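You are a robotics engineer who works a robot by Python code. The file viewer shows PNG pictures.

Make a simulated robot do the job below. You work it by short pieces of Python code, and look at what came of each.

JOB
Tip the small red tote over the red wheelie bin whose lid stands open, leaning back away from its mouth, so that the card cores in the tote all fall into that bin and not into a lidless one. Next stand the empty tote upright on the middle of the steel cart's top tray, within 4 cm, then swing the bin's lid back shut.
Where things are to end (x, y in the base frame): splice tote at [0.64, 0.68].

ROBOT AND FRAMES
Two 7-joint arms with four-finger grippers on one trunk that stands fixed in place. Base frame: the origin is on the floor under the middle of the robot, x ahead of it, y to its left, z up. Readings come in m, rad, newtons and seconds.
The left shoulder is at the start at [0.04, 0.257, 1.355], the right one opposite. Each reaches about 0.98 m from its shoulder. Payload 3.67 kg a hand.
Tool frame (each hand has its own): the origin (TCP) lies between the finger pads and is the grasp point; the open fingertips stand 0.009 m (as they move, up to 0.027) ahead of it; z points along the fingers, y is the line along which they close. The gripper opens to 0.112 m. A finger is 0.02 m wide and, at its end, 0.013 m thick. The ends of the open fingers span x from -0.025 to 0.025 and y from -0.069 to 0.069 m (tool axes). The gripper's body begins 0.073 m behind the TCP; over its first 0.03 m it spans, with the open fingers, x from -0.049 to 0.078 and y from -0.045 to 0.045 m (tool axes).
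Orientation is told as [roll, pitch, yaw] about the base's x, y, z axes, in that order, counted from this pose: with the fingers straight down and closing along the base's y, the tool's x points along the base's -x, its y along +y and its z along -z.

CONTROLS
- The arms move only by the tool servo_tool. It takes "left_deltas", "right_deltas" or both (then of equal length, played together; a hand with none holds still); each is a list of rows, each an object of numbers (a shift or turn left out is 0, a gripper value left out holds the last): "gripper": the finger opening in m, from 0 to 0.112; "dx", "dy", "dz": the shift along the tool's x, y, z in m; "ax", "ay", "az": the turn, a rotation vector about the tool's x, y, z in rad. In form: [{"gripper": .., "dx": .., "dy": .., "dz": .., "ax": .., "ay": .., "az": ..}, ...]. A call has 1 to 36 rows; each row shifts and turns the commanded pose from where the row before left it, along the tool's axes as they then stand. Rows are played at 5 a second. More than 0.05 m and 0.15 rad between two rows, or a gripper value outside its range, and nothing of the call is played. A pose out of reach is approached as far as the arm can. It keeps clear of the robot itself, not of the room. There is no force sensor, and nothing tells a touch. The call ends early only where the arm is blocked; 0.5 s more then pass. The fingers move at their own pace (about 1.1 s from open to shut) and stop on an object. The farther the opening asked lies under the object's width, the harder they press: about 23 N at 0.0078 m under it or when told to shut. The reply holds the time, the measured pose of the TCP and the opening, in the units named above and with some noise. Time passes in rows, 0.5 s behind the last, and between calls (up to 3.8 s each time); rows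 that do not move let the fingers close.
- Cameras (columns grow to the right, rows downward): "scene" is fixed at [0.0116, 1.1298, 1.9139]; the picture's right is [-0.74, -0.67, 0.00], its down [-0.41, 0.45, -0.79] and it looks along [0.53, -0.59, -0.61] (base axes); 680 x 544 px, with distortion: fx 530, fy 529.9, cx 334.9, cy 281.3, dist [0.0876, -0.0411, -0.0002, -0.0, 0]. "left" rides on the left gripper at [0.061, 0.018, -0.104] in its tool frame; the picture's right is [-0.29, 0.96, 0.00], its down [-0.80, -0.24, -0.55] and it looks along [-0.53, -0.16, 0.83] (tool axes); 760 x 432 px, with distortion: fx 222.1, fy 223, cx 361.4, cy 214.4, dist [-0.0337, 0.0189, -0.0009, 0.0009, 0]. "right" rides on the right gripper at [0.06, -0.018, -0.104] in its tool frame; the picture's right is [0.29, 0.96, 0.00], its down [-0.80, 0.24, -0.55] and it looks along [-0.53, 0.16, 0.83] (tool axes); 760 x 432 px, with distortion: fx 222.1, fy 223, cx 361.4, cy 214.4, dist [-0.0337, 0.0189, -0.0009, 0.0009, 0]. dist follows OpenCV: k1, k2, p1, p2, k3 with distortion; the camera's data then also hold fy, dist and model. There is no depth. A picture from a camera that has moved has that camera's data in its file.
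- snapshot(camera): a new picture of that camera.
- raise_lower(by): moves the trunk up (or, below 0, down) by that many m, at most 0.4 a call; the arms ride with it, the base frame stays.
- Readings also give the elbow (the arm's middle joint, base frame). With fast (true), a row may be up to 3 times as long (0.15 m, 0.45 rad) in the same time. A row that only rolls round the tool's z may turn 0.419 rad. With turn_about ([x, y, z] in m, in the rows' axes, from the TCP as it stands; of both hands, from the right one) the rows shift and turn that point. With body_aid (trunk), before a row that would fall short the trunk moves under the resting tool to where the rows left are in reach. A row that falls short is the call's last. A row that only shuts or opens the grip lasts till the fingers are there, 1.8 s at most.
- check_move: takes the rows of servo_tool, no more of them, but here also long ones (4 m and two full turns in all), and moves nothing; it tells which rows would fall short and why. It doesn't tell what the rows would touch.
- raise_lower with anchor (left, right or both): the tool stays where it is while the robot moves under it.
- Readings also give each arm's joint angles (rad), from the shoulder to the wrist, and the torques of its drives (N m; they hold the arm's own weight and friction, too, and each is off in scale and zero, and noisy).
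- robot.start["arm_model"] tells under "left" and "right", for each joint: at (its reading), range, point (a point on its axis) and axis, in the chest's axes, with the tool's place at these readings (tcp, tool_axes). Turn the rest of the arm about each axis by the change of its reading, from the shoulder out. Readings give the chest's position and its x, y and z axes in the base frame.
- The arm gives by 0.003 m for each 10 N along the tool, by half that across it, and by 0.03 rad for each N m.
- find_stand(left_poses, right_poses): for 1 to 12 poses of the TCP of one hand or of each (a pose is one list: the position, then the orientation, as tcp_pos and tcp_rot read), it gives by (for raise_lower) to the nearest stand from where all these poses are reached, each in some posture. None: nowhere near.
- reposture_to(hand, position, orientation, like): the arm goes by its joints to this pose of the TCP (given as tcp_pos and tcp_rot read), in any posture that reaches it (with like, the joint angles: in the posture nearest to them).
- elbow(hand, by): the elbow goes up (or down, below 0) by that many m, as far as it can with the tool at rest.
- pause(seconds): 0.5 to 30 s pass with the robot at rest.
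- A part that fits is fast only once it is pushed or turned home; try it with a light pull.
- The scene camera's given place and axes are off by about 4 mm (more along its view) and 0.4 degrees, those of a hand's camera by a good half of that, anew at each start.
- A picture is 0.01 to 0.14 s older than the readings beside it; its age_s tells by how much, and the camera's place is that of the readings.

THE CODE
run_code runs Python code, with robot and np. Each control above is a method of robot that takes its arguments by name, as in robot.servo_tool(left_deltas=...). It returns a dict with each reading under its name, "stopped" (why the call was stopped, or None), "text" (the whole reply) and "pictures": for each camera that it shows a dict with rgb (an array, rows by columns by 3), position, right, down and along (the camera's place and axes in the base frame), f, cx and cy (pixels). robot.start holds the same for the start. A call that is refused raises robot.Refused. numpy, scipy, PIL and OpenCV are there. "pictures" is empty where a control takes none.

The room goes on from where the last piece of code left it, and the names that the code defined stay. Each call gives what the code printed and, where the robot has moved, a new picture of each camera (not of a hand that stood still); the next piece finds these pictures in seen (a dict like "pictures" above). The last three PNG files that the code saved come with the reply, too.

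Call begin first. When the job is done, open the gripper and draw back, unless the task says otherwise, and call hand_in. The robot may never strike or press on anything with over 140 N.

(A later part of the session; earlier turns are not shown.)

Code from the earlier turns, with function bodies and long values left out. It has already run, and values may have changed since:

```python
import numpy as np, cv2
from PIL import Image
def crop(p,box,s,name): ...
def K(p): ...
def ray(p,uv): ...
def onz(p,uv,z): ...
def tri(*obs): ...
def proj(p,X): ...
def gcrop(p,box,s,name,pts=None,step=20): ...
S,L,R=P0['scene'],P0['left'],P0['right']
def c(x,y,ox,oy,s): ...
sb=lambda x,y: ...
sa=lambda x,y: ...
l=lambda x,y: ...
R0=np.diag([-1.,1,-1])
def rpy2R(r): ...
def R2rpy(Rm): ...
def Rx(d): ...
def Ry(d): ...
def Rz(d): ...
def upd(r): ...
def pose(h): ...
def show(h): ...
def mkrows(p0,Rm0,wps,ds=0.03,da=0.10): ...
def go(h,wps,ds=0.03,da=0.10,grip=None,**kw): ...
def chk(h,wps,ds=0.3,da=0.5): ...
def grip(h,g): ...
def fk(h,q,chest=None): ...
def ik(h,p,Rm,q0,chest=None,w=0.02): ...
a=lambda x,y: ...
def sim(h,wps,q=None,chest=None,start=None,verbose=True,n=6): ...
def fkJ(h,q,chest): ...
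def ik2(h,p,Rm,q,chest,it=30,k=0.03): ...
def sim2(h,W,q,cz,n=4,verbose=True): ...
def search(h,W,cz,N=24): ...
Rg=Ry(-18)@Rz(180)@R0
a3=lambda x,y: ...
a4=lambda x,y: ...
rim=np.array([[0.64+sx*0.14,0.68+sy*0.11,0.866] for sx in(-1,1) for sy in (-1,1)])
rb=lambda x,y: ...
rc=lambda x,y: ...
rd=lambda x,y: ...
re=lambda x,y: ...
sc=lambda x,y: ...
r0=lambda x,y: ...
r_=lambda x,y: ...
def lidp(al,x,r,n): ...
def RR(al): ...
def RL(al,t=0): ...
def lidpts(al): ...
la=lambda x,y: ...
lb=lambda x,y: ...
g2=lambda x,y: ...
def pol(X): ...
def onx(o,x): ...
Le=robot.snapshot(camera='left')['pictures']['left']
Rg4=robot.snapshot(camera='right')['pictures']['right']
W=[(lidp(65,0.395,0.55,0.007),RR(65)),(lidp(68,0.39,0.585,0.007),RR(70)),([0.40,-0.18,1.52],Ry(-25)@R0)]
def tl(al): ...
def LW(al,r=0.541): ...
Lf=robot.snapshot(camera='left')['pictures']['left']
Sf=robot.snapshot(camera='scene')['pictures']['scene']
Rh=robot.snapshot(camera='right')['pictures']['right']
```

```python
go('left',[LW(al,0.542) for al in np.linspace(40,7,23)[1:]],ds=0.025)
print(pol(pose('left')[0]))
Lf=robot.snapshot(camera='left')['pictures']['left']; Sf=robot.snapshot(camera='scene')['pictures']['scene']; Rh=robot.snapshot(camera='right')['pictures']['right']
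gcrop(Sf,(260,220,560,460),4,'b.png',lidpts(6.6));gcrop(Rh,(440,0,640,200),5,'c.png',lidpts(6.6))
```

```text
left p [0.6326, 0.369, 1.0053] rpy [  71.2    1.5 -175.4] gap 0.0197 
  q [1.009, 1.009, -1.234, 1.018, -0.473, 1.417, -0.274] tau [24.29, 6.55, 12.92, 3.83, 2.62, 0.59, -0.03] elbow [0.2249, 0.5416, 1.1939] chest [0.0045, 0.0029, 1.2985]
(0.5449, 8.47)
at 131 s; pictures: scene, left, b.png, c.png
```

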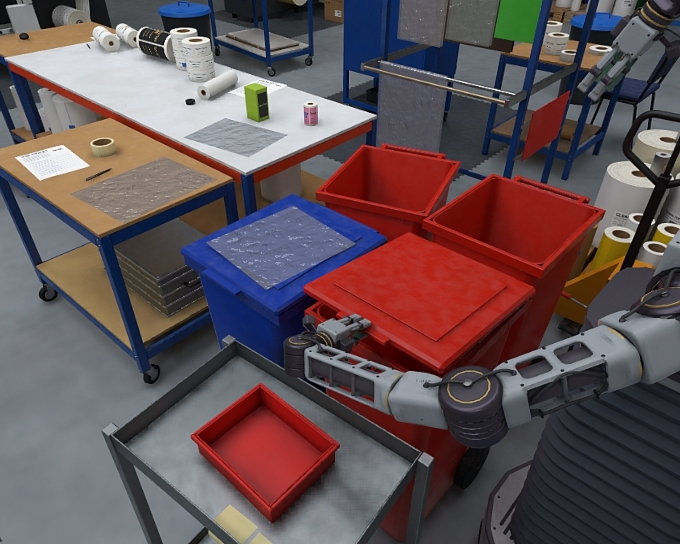

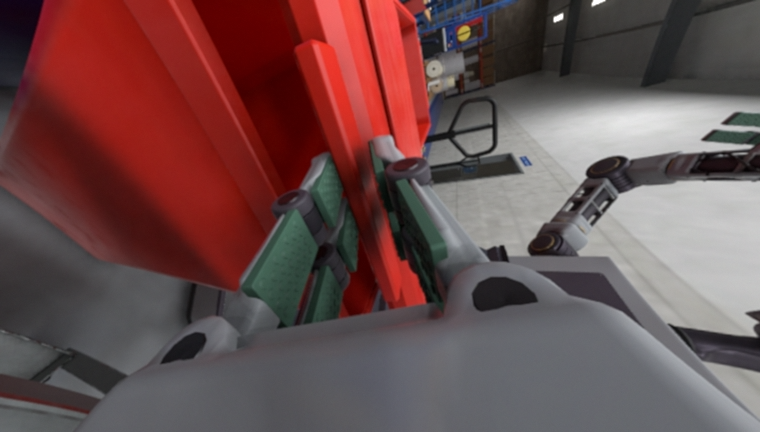

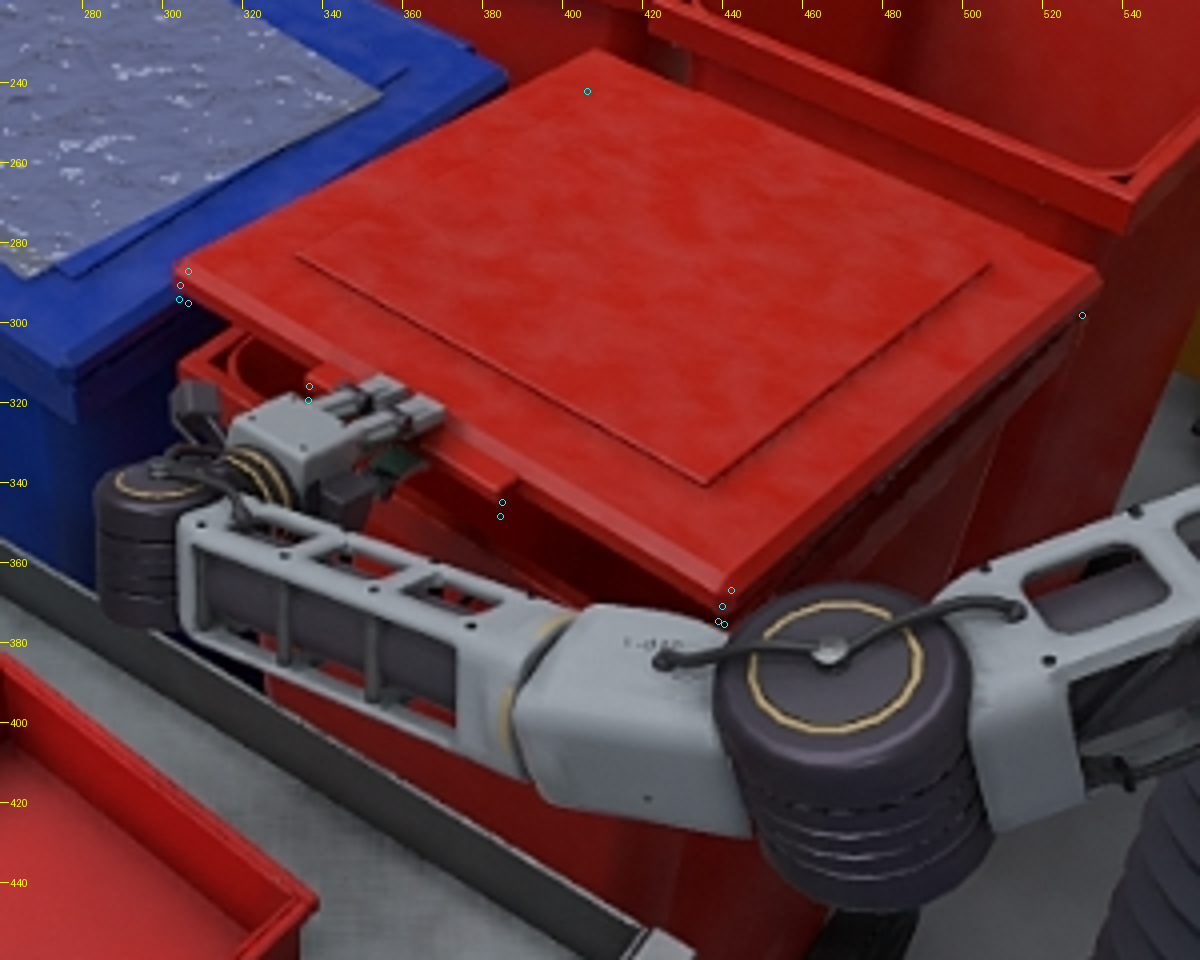

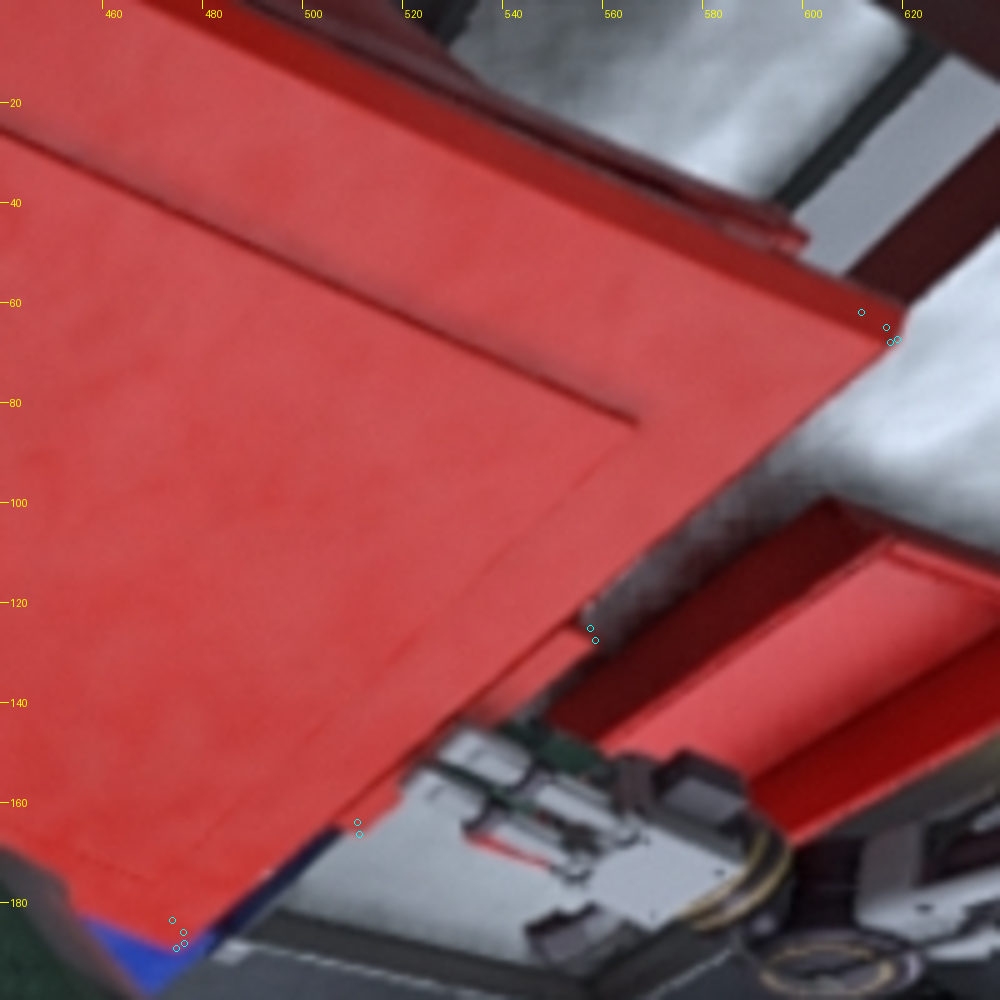

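```python
go('left',[LW(al,0.543) for al in np.linspace(7,0.3,10)[1:]],ds=0.025)
print(pol(pose('left')[0]))
Lf=robot.snapshot(camera='left')['pictures']['left']; Sf=robot.snapshot(camera='scene')['pictures']['scene']
gcrop(Lf,(220,0,480,320),4,'a.png');gcrop(Sf,(260,220,560,460),4,'b.png')
```

```text
left p [0.6292, 0.3756, 0.9429] rpy [  77.3    1.2 -174.9] gap 0.02 
  q [0.92, 0.862, -1.206, 0.756, -0.405, 1.534, -0.424] tau [24.8, 6.34, 9.97, 5.27, 2.44, 1.14, -0.12] elbow [0.2474, 0.5043, 1.1582] chest [0.0044, 0.0031, 1.2985]
(0.5459, 1.88)
at 133 s; pictures: scene, left, a.png, b.png
```

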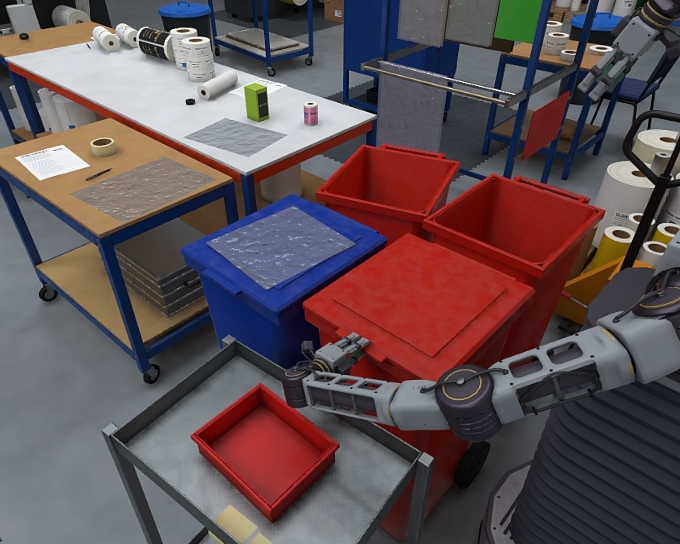

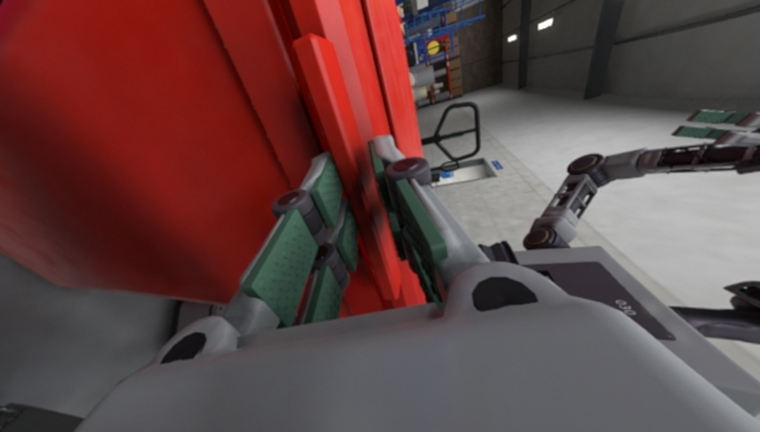

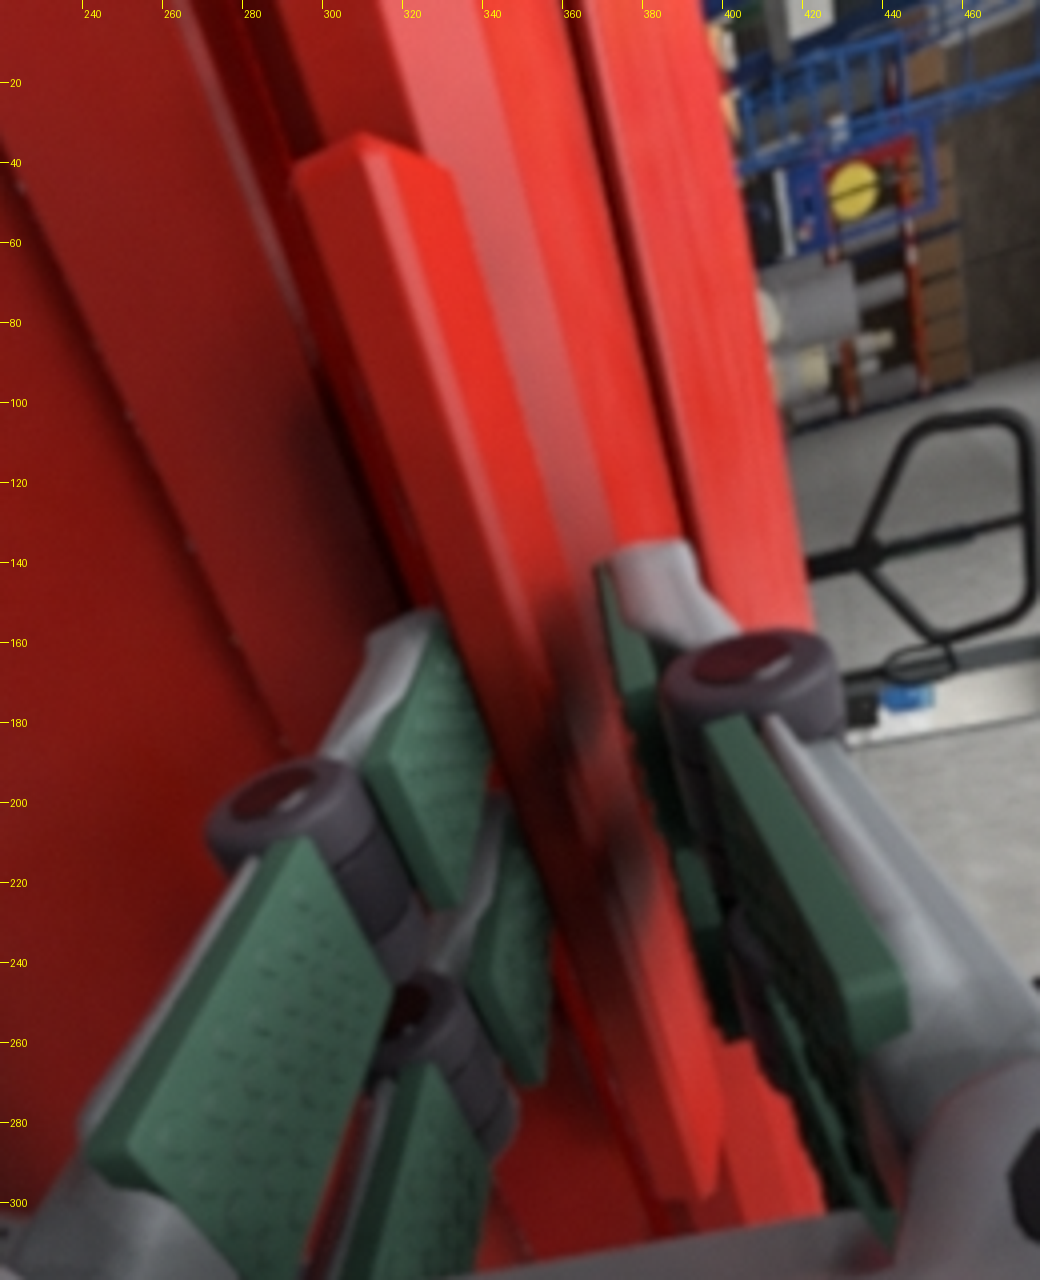

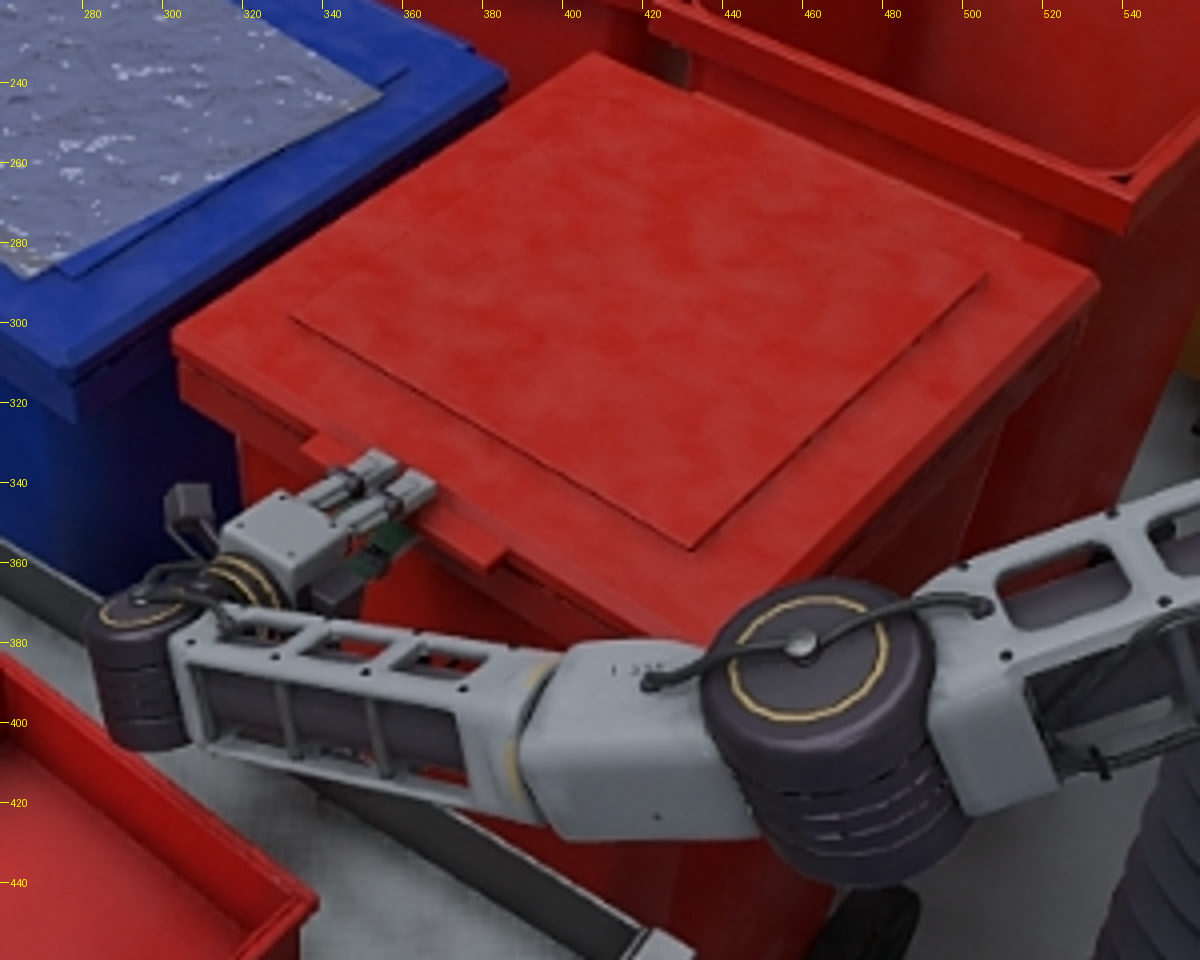

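```python
p,Rm=pose('left')
go('left',[(p+[0,0,-0.003],Rm)])
upd(robot.servo_tool(left_deltas=[{'gripper':0.026},{'gripper':0.033},{'gripper':0.042},{},{}])); show('left')
Lg=robot.snapshot(camera='left')['pictures']['left']
gcrop(Lg,(220,0,480,320),4,'a.png')
p,Rm=pose('left')
W=[(p+[-0.005,0.045,0.008],Rm),([0.60,0.44,1.10],RL(20,12))]
chk('left',W); go('left',W[:1],ds=0.01)
Lh=robot.snapshot(camera='left')['pictures']['left']
gcrop(Lh,(220,0,480,320),4,'b.png')
go('left',W[1:],ds=0.025)
```

```text
left p [0.6289, 0.376, 0.9405] rpy [  77.3    1.1 -175. ] gap 0.02 
  q [0.922, 0.84, -1.216, 0.716, -0.401, 1.548, -0.443] tau [23.97, 6.32, 10.17, 5.27, 2.65, 1.05, -0.04] elbow [0.2523, 0.5, 1.1555] chest [0.0052, 0.0014, 1.3029]
left p [0.63, 0.3726, 0.9416] rpy [  77.3    1.1 -175.1] gap 0.0423 
  q [0.922, 0.84, -1.216, 0.723, -0.403, 1.545, -0.44] tau [22.31, 10.16, 9.36, 2.62, 1.85, 0.66, -0.03] elbow [0.2523, 0.5, 1.1555] chest [0.0039, 0.0004, 1.3043]
2 every row is in reach
left p [0.6245, 0.419, 0.9468] rpy [  77.3    1.3 -175.1] gap 0.0423 
  q [0.96, 0.803, -1.213, 0.534, -0.422, 1.686, -0.473] tau [23.13, 9.26, 7.37, 2.15, 1.69, 0.78, -0.05] elbow [0.2615, 0.4843, 1.1635] chest [0.0039, 0.0006, 1.3043]
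left p [0.6007, 0.4389, 1.1003] rpy [  58.2    2.9 -175.7] gap 0.0423 
  q [1.154, 1.225, -1.204, 1.208, -0.672, 1.471, -0.089] tau [19.53, 7.53, 13.54, 1.86, 1.78, 0.12, 0.04] elbow [0.1786, 0.5754, 1.2543] chest [0.0047, 0.0011, 1.3047]
at 139 s; pictures: scene, left, a.png, b.png
```

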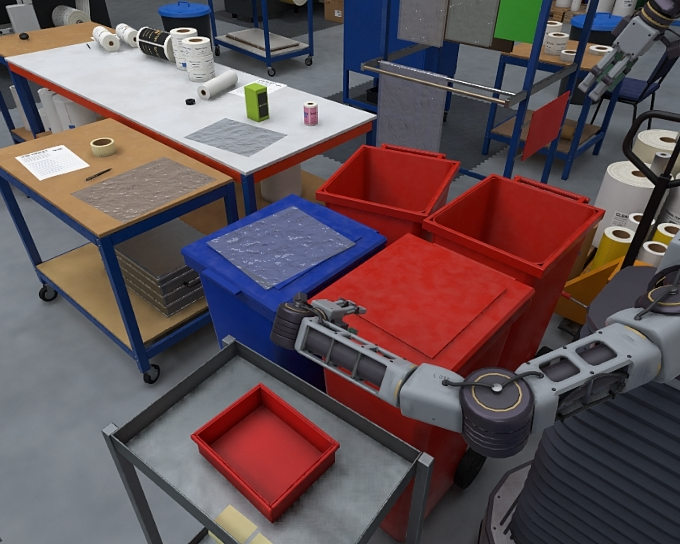

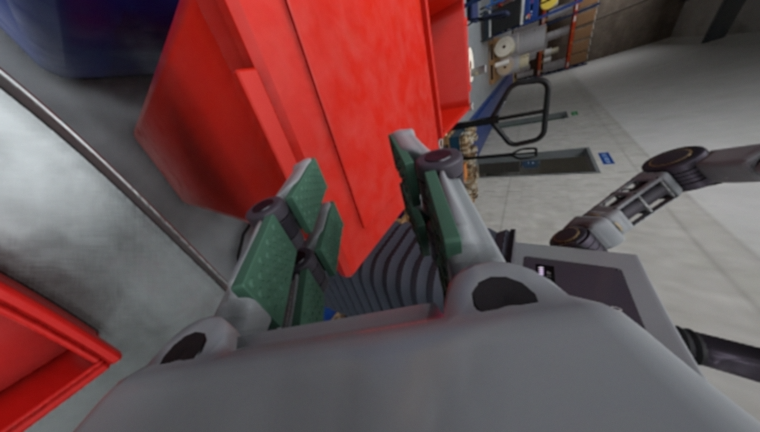

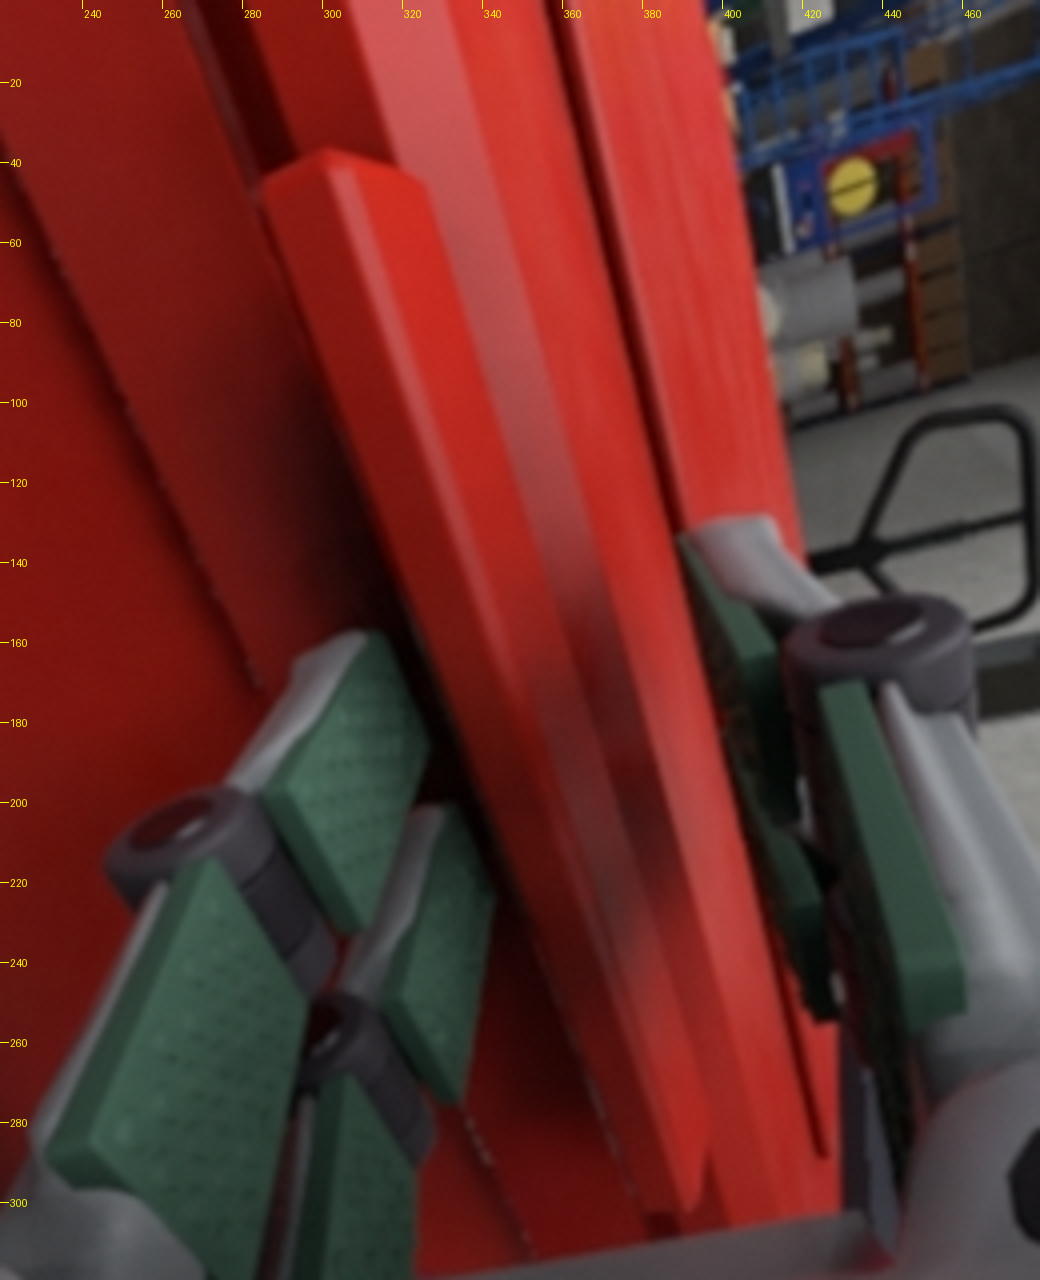

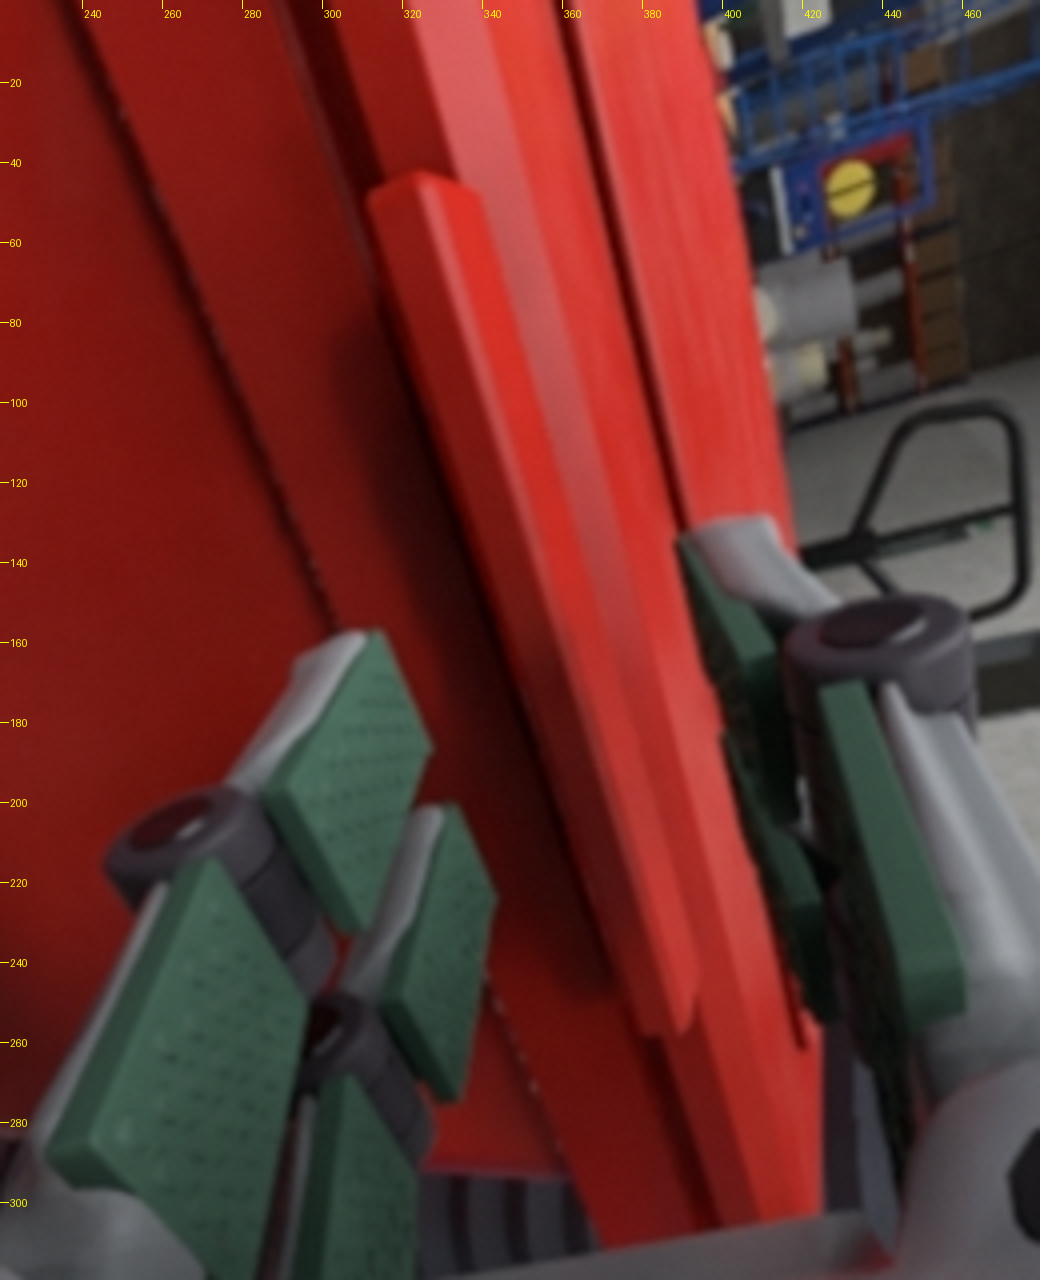

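```python
go('left',[([0.58,0.58,1.40],Rg)],grip=0.112)
upd(robot.servo_tool(right_deltas=[{'gripper':0.112}]))
upd(robot.pause(seconds=2))
SF=robot.snapshot(camera='scene')['pictures']['scene']; LF=robot.snapshot(camera='left')['pictures']['left']
gcrop(SF,(90,200,600,544),3,'a.png',rim); gcrop(LF,(200,0,500,300),4,'b.png',rim)
d=np.abs(SF['rgb'].astype(int)-S['rgb'].astype(int)).max(2); Image.fromarray(np.clip(d*3,0,255).astype('uint8')).save('c.png')
cs=[onz(SF,sa(*u),0.868) for u in [(514,191),(751,376),(542,572),(302,346)]]; print(np.array(cs),np.mean(cs,0))
```

```text
left p [0.5812, 0.581, 1.4024] rpy [ -0.2  17.8 179.9] gap 0.1117 
  q [1.89, 1.162, -1.18, 1.243, -1.707, 1.944, 0.052] tau [17.98, -5.19, 9.98, 2.59, 0.15, -0.64, 0.03] elbow [0.1975, 0.5699, 1.3657] chest [0.0055, 0.0013, 1.3013]
[[0.778 0.572 0.868]
 [0.504 0.572 0.868]
 [0.507 0.783 0.868]
 [0.782 0.785 0.868]] [0.643 0.678 0.868]
at 146 s; pictures: scene, right, left, a.png, b.png, c.png
```

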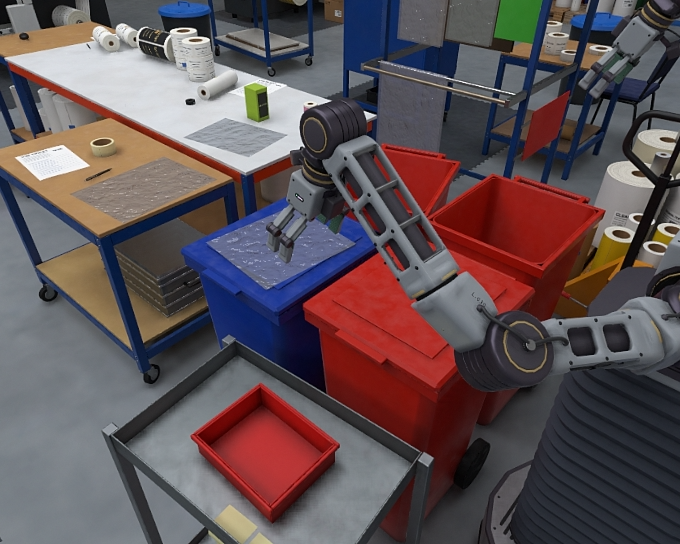

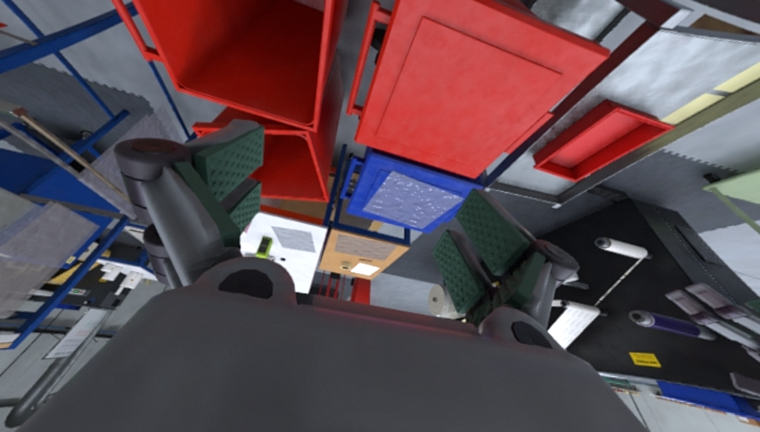

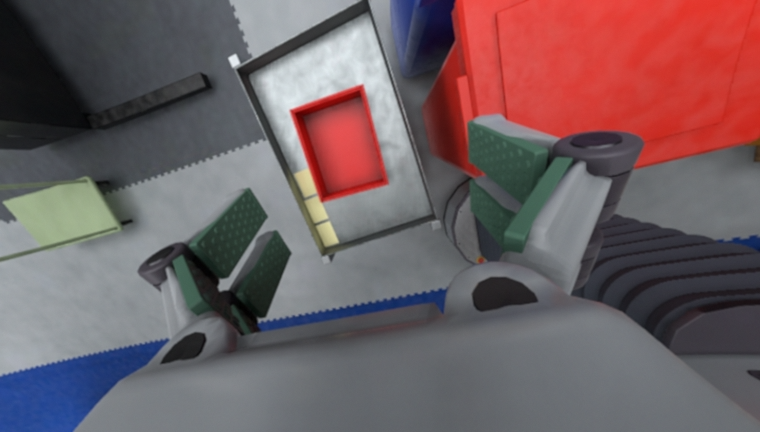

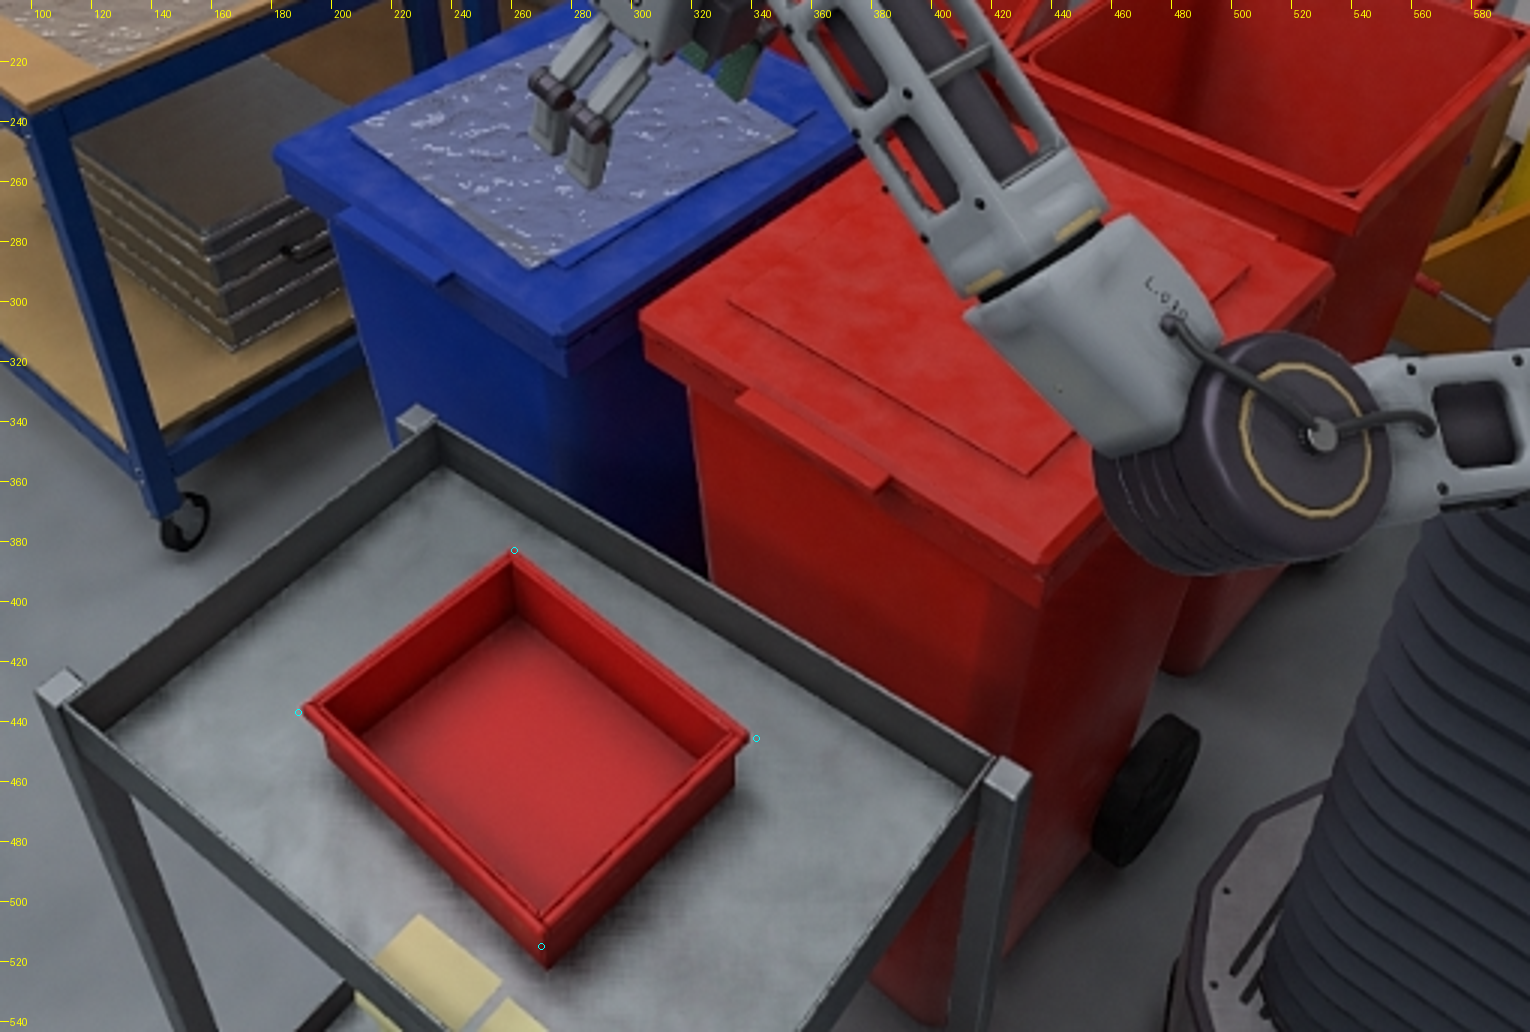

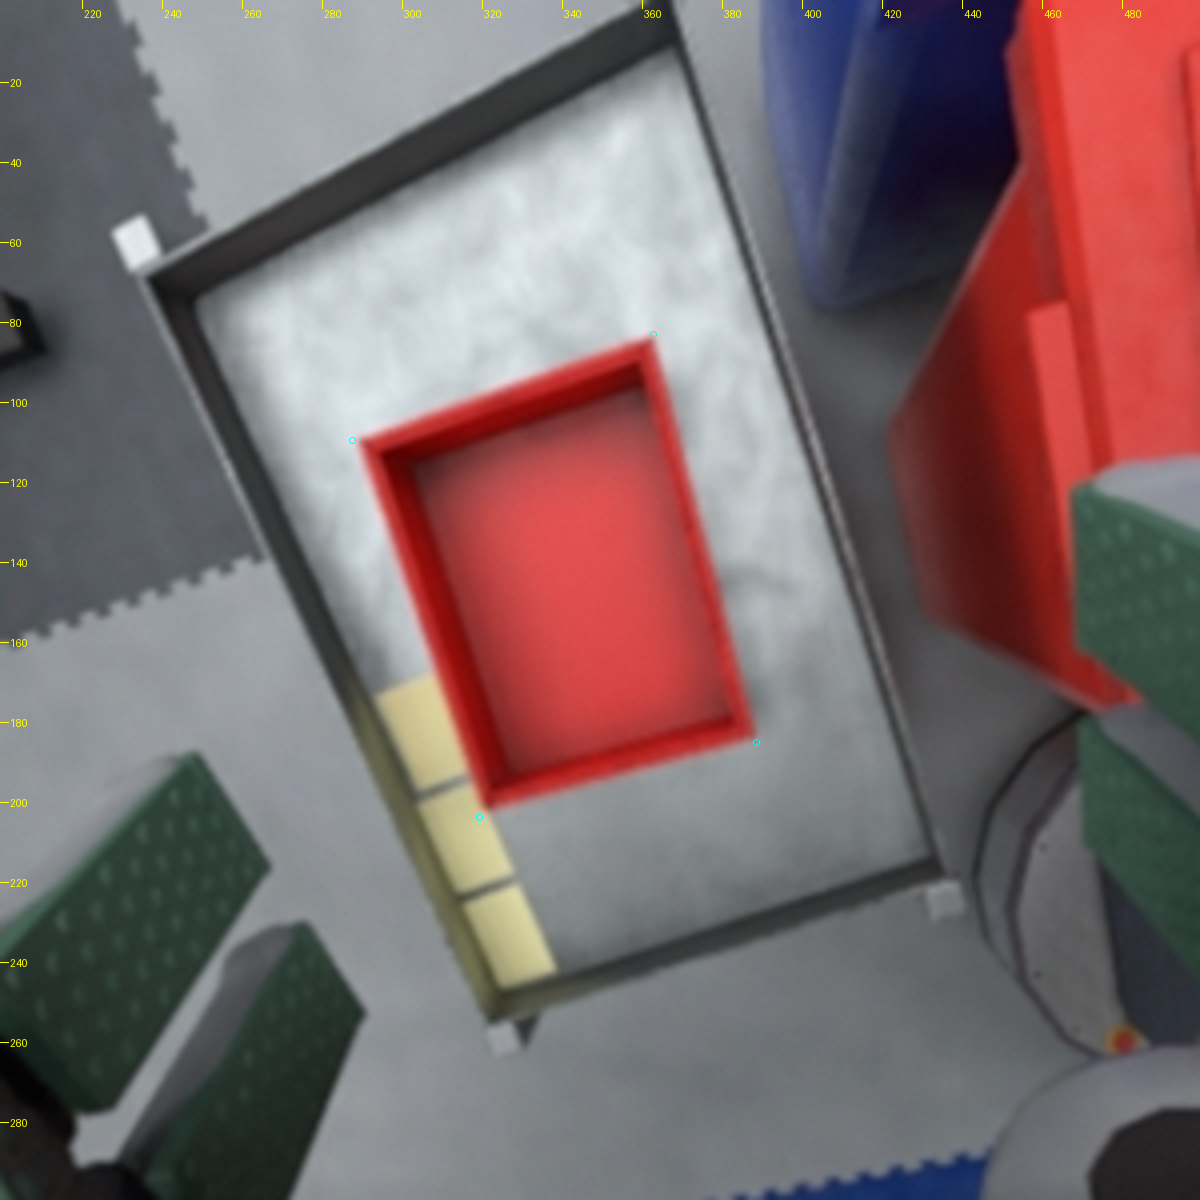

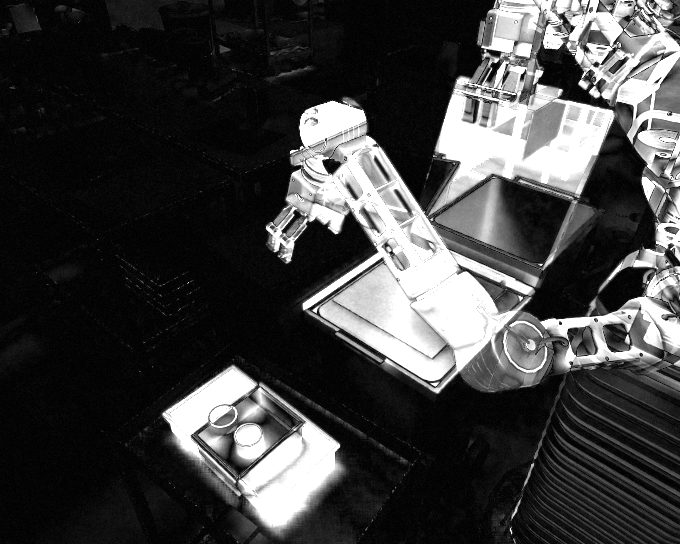

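Request:
hand_in()

```text
Handed in.
```

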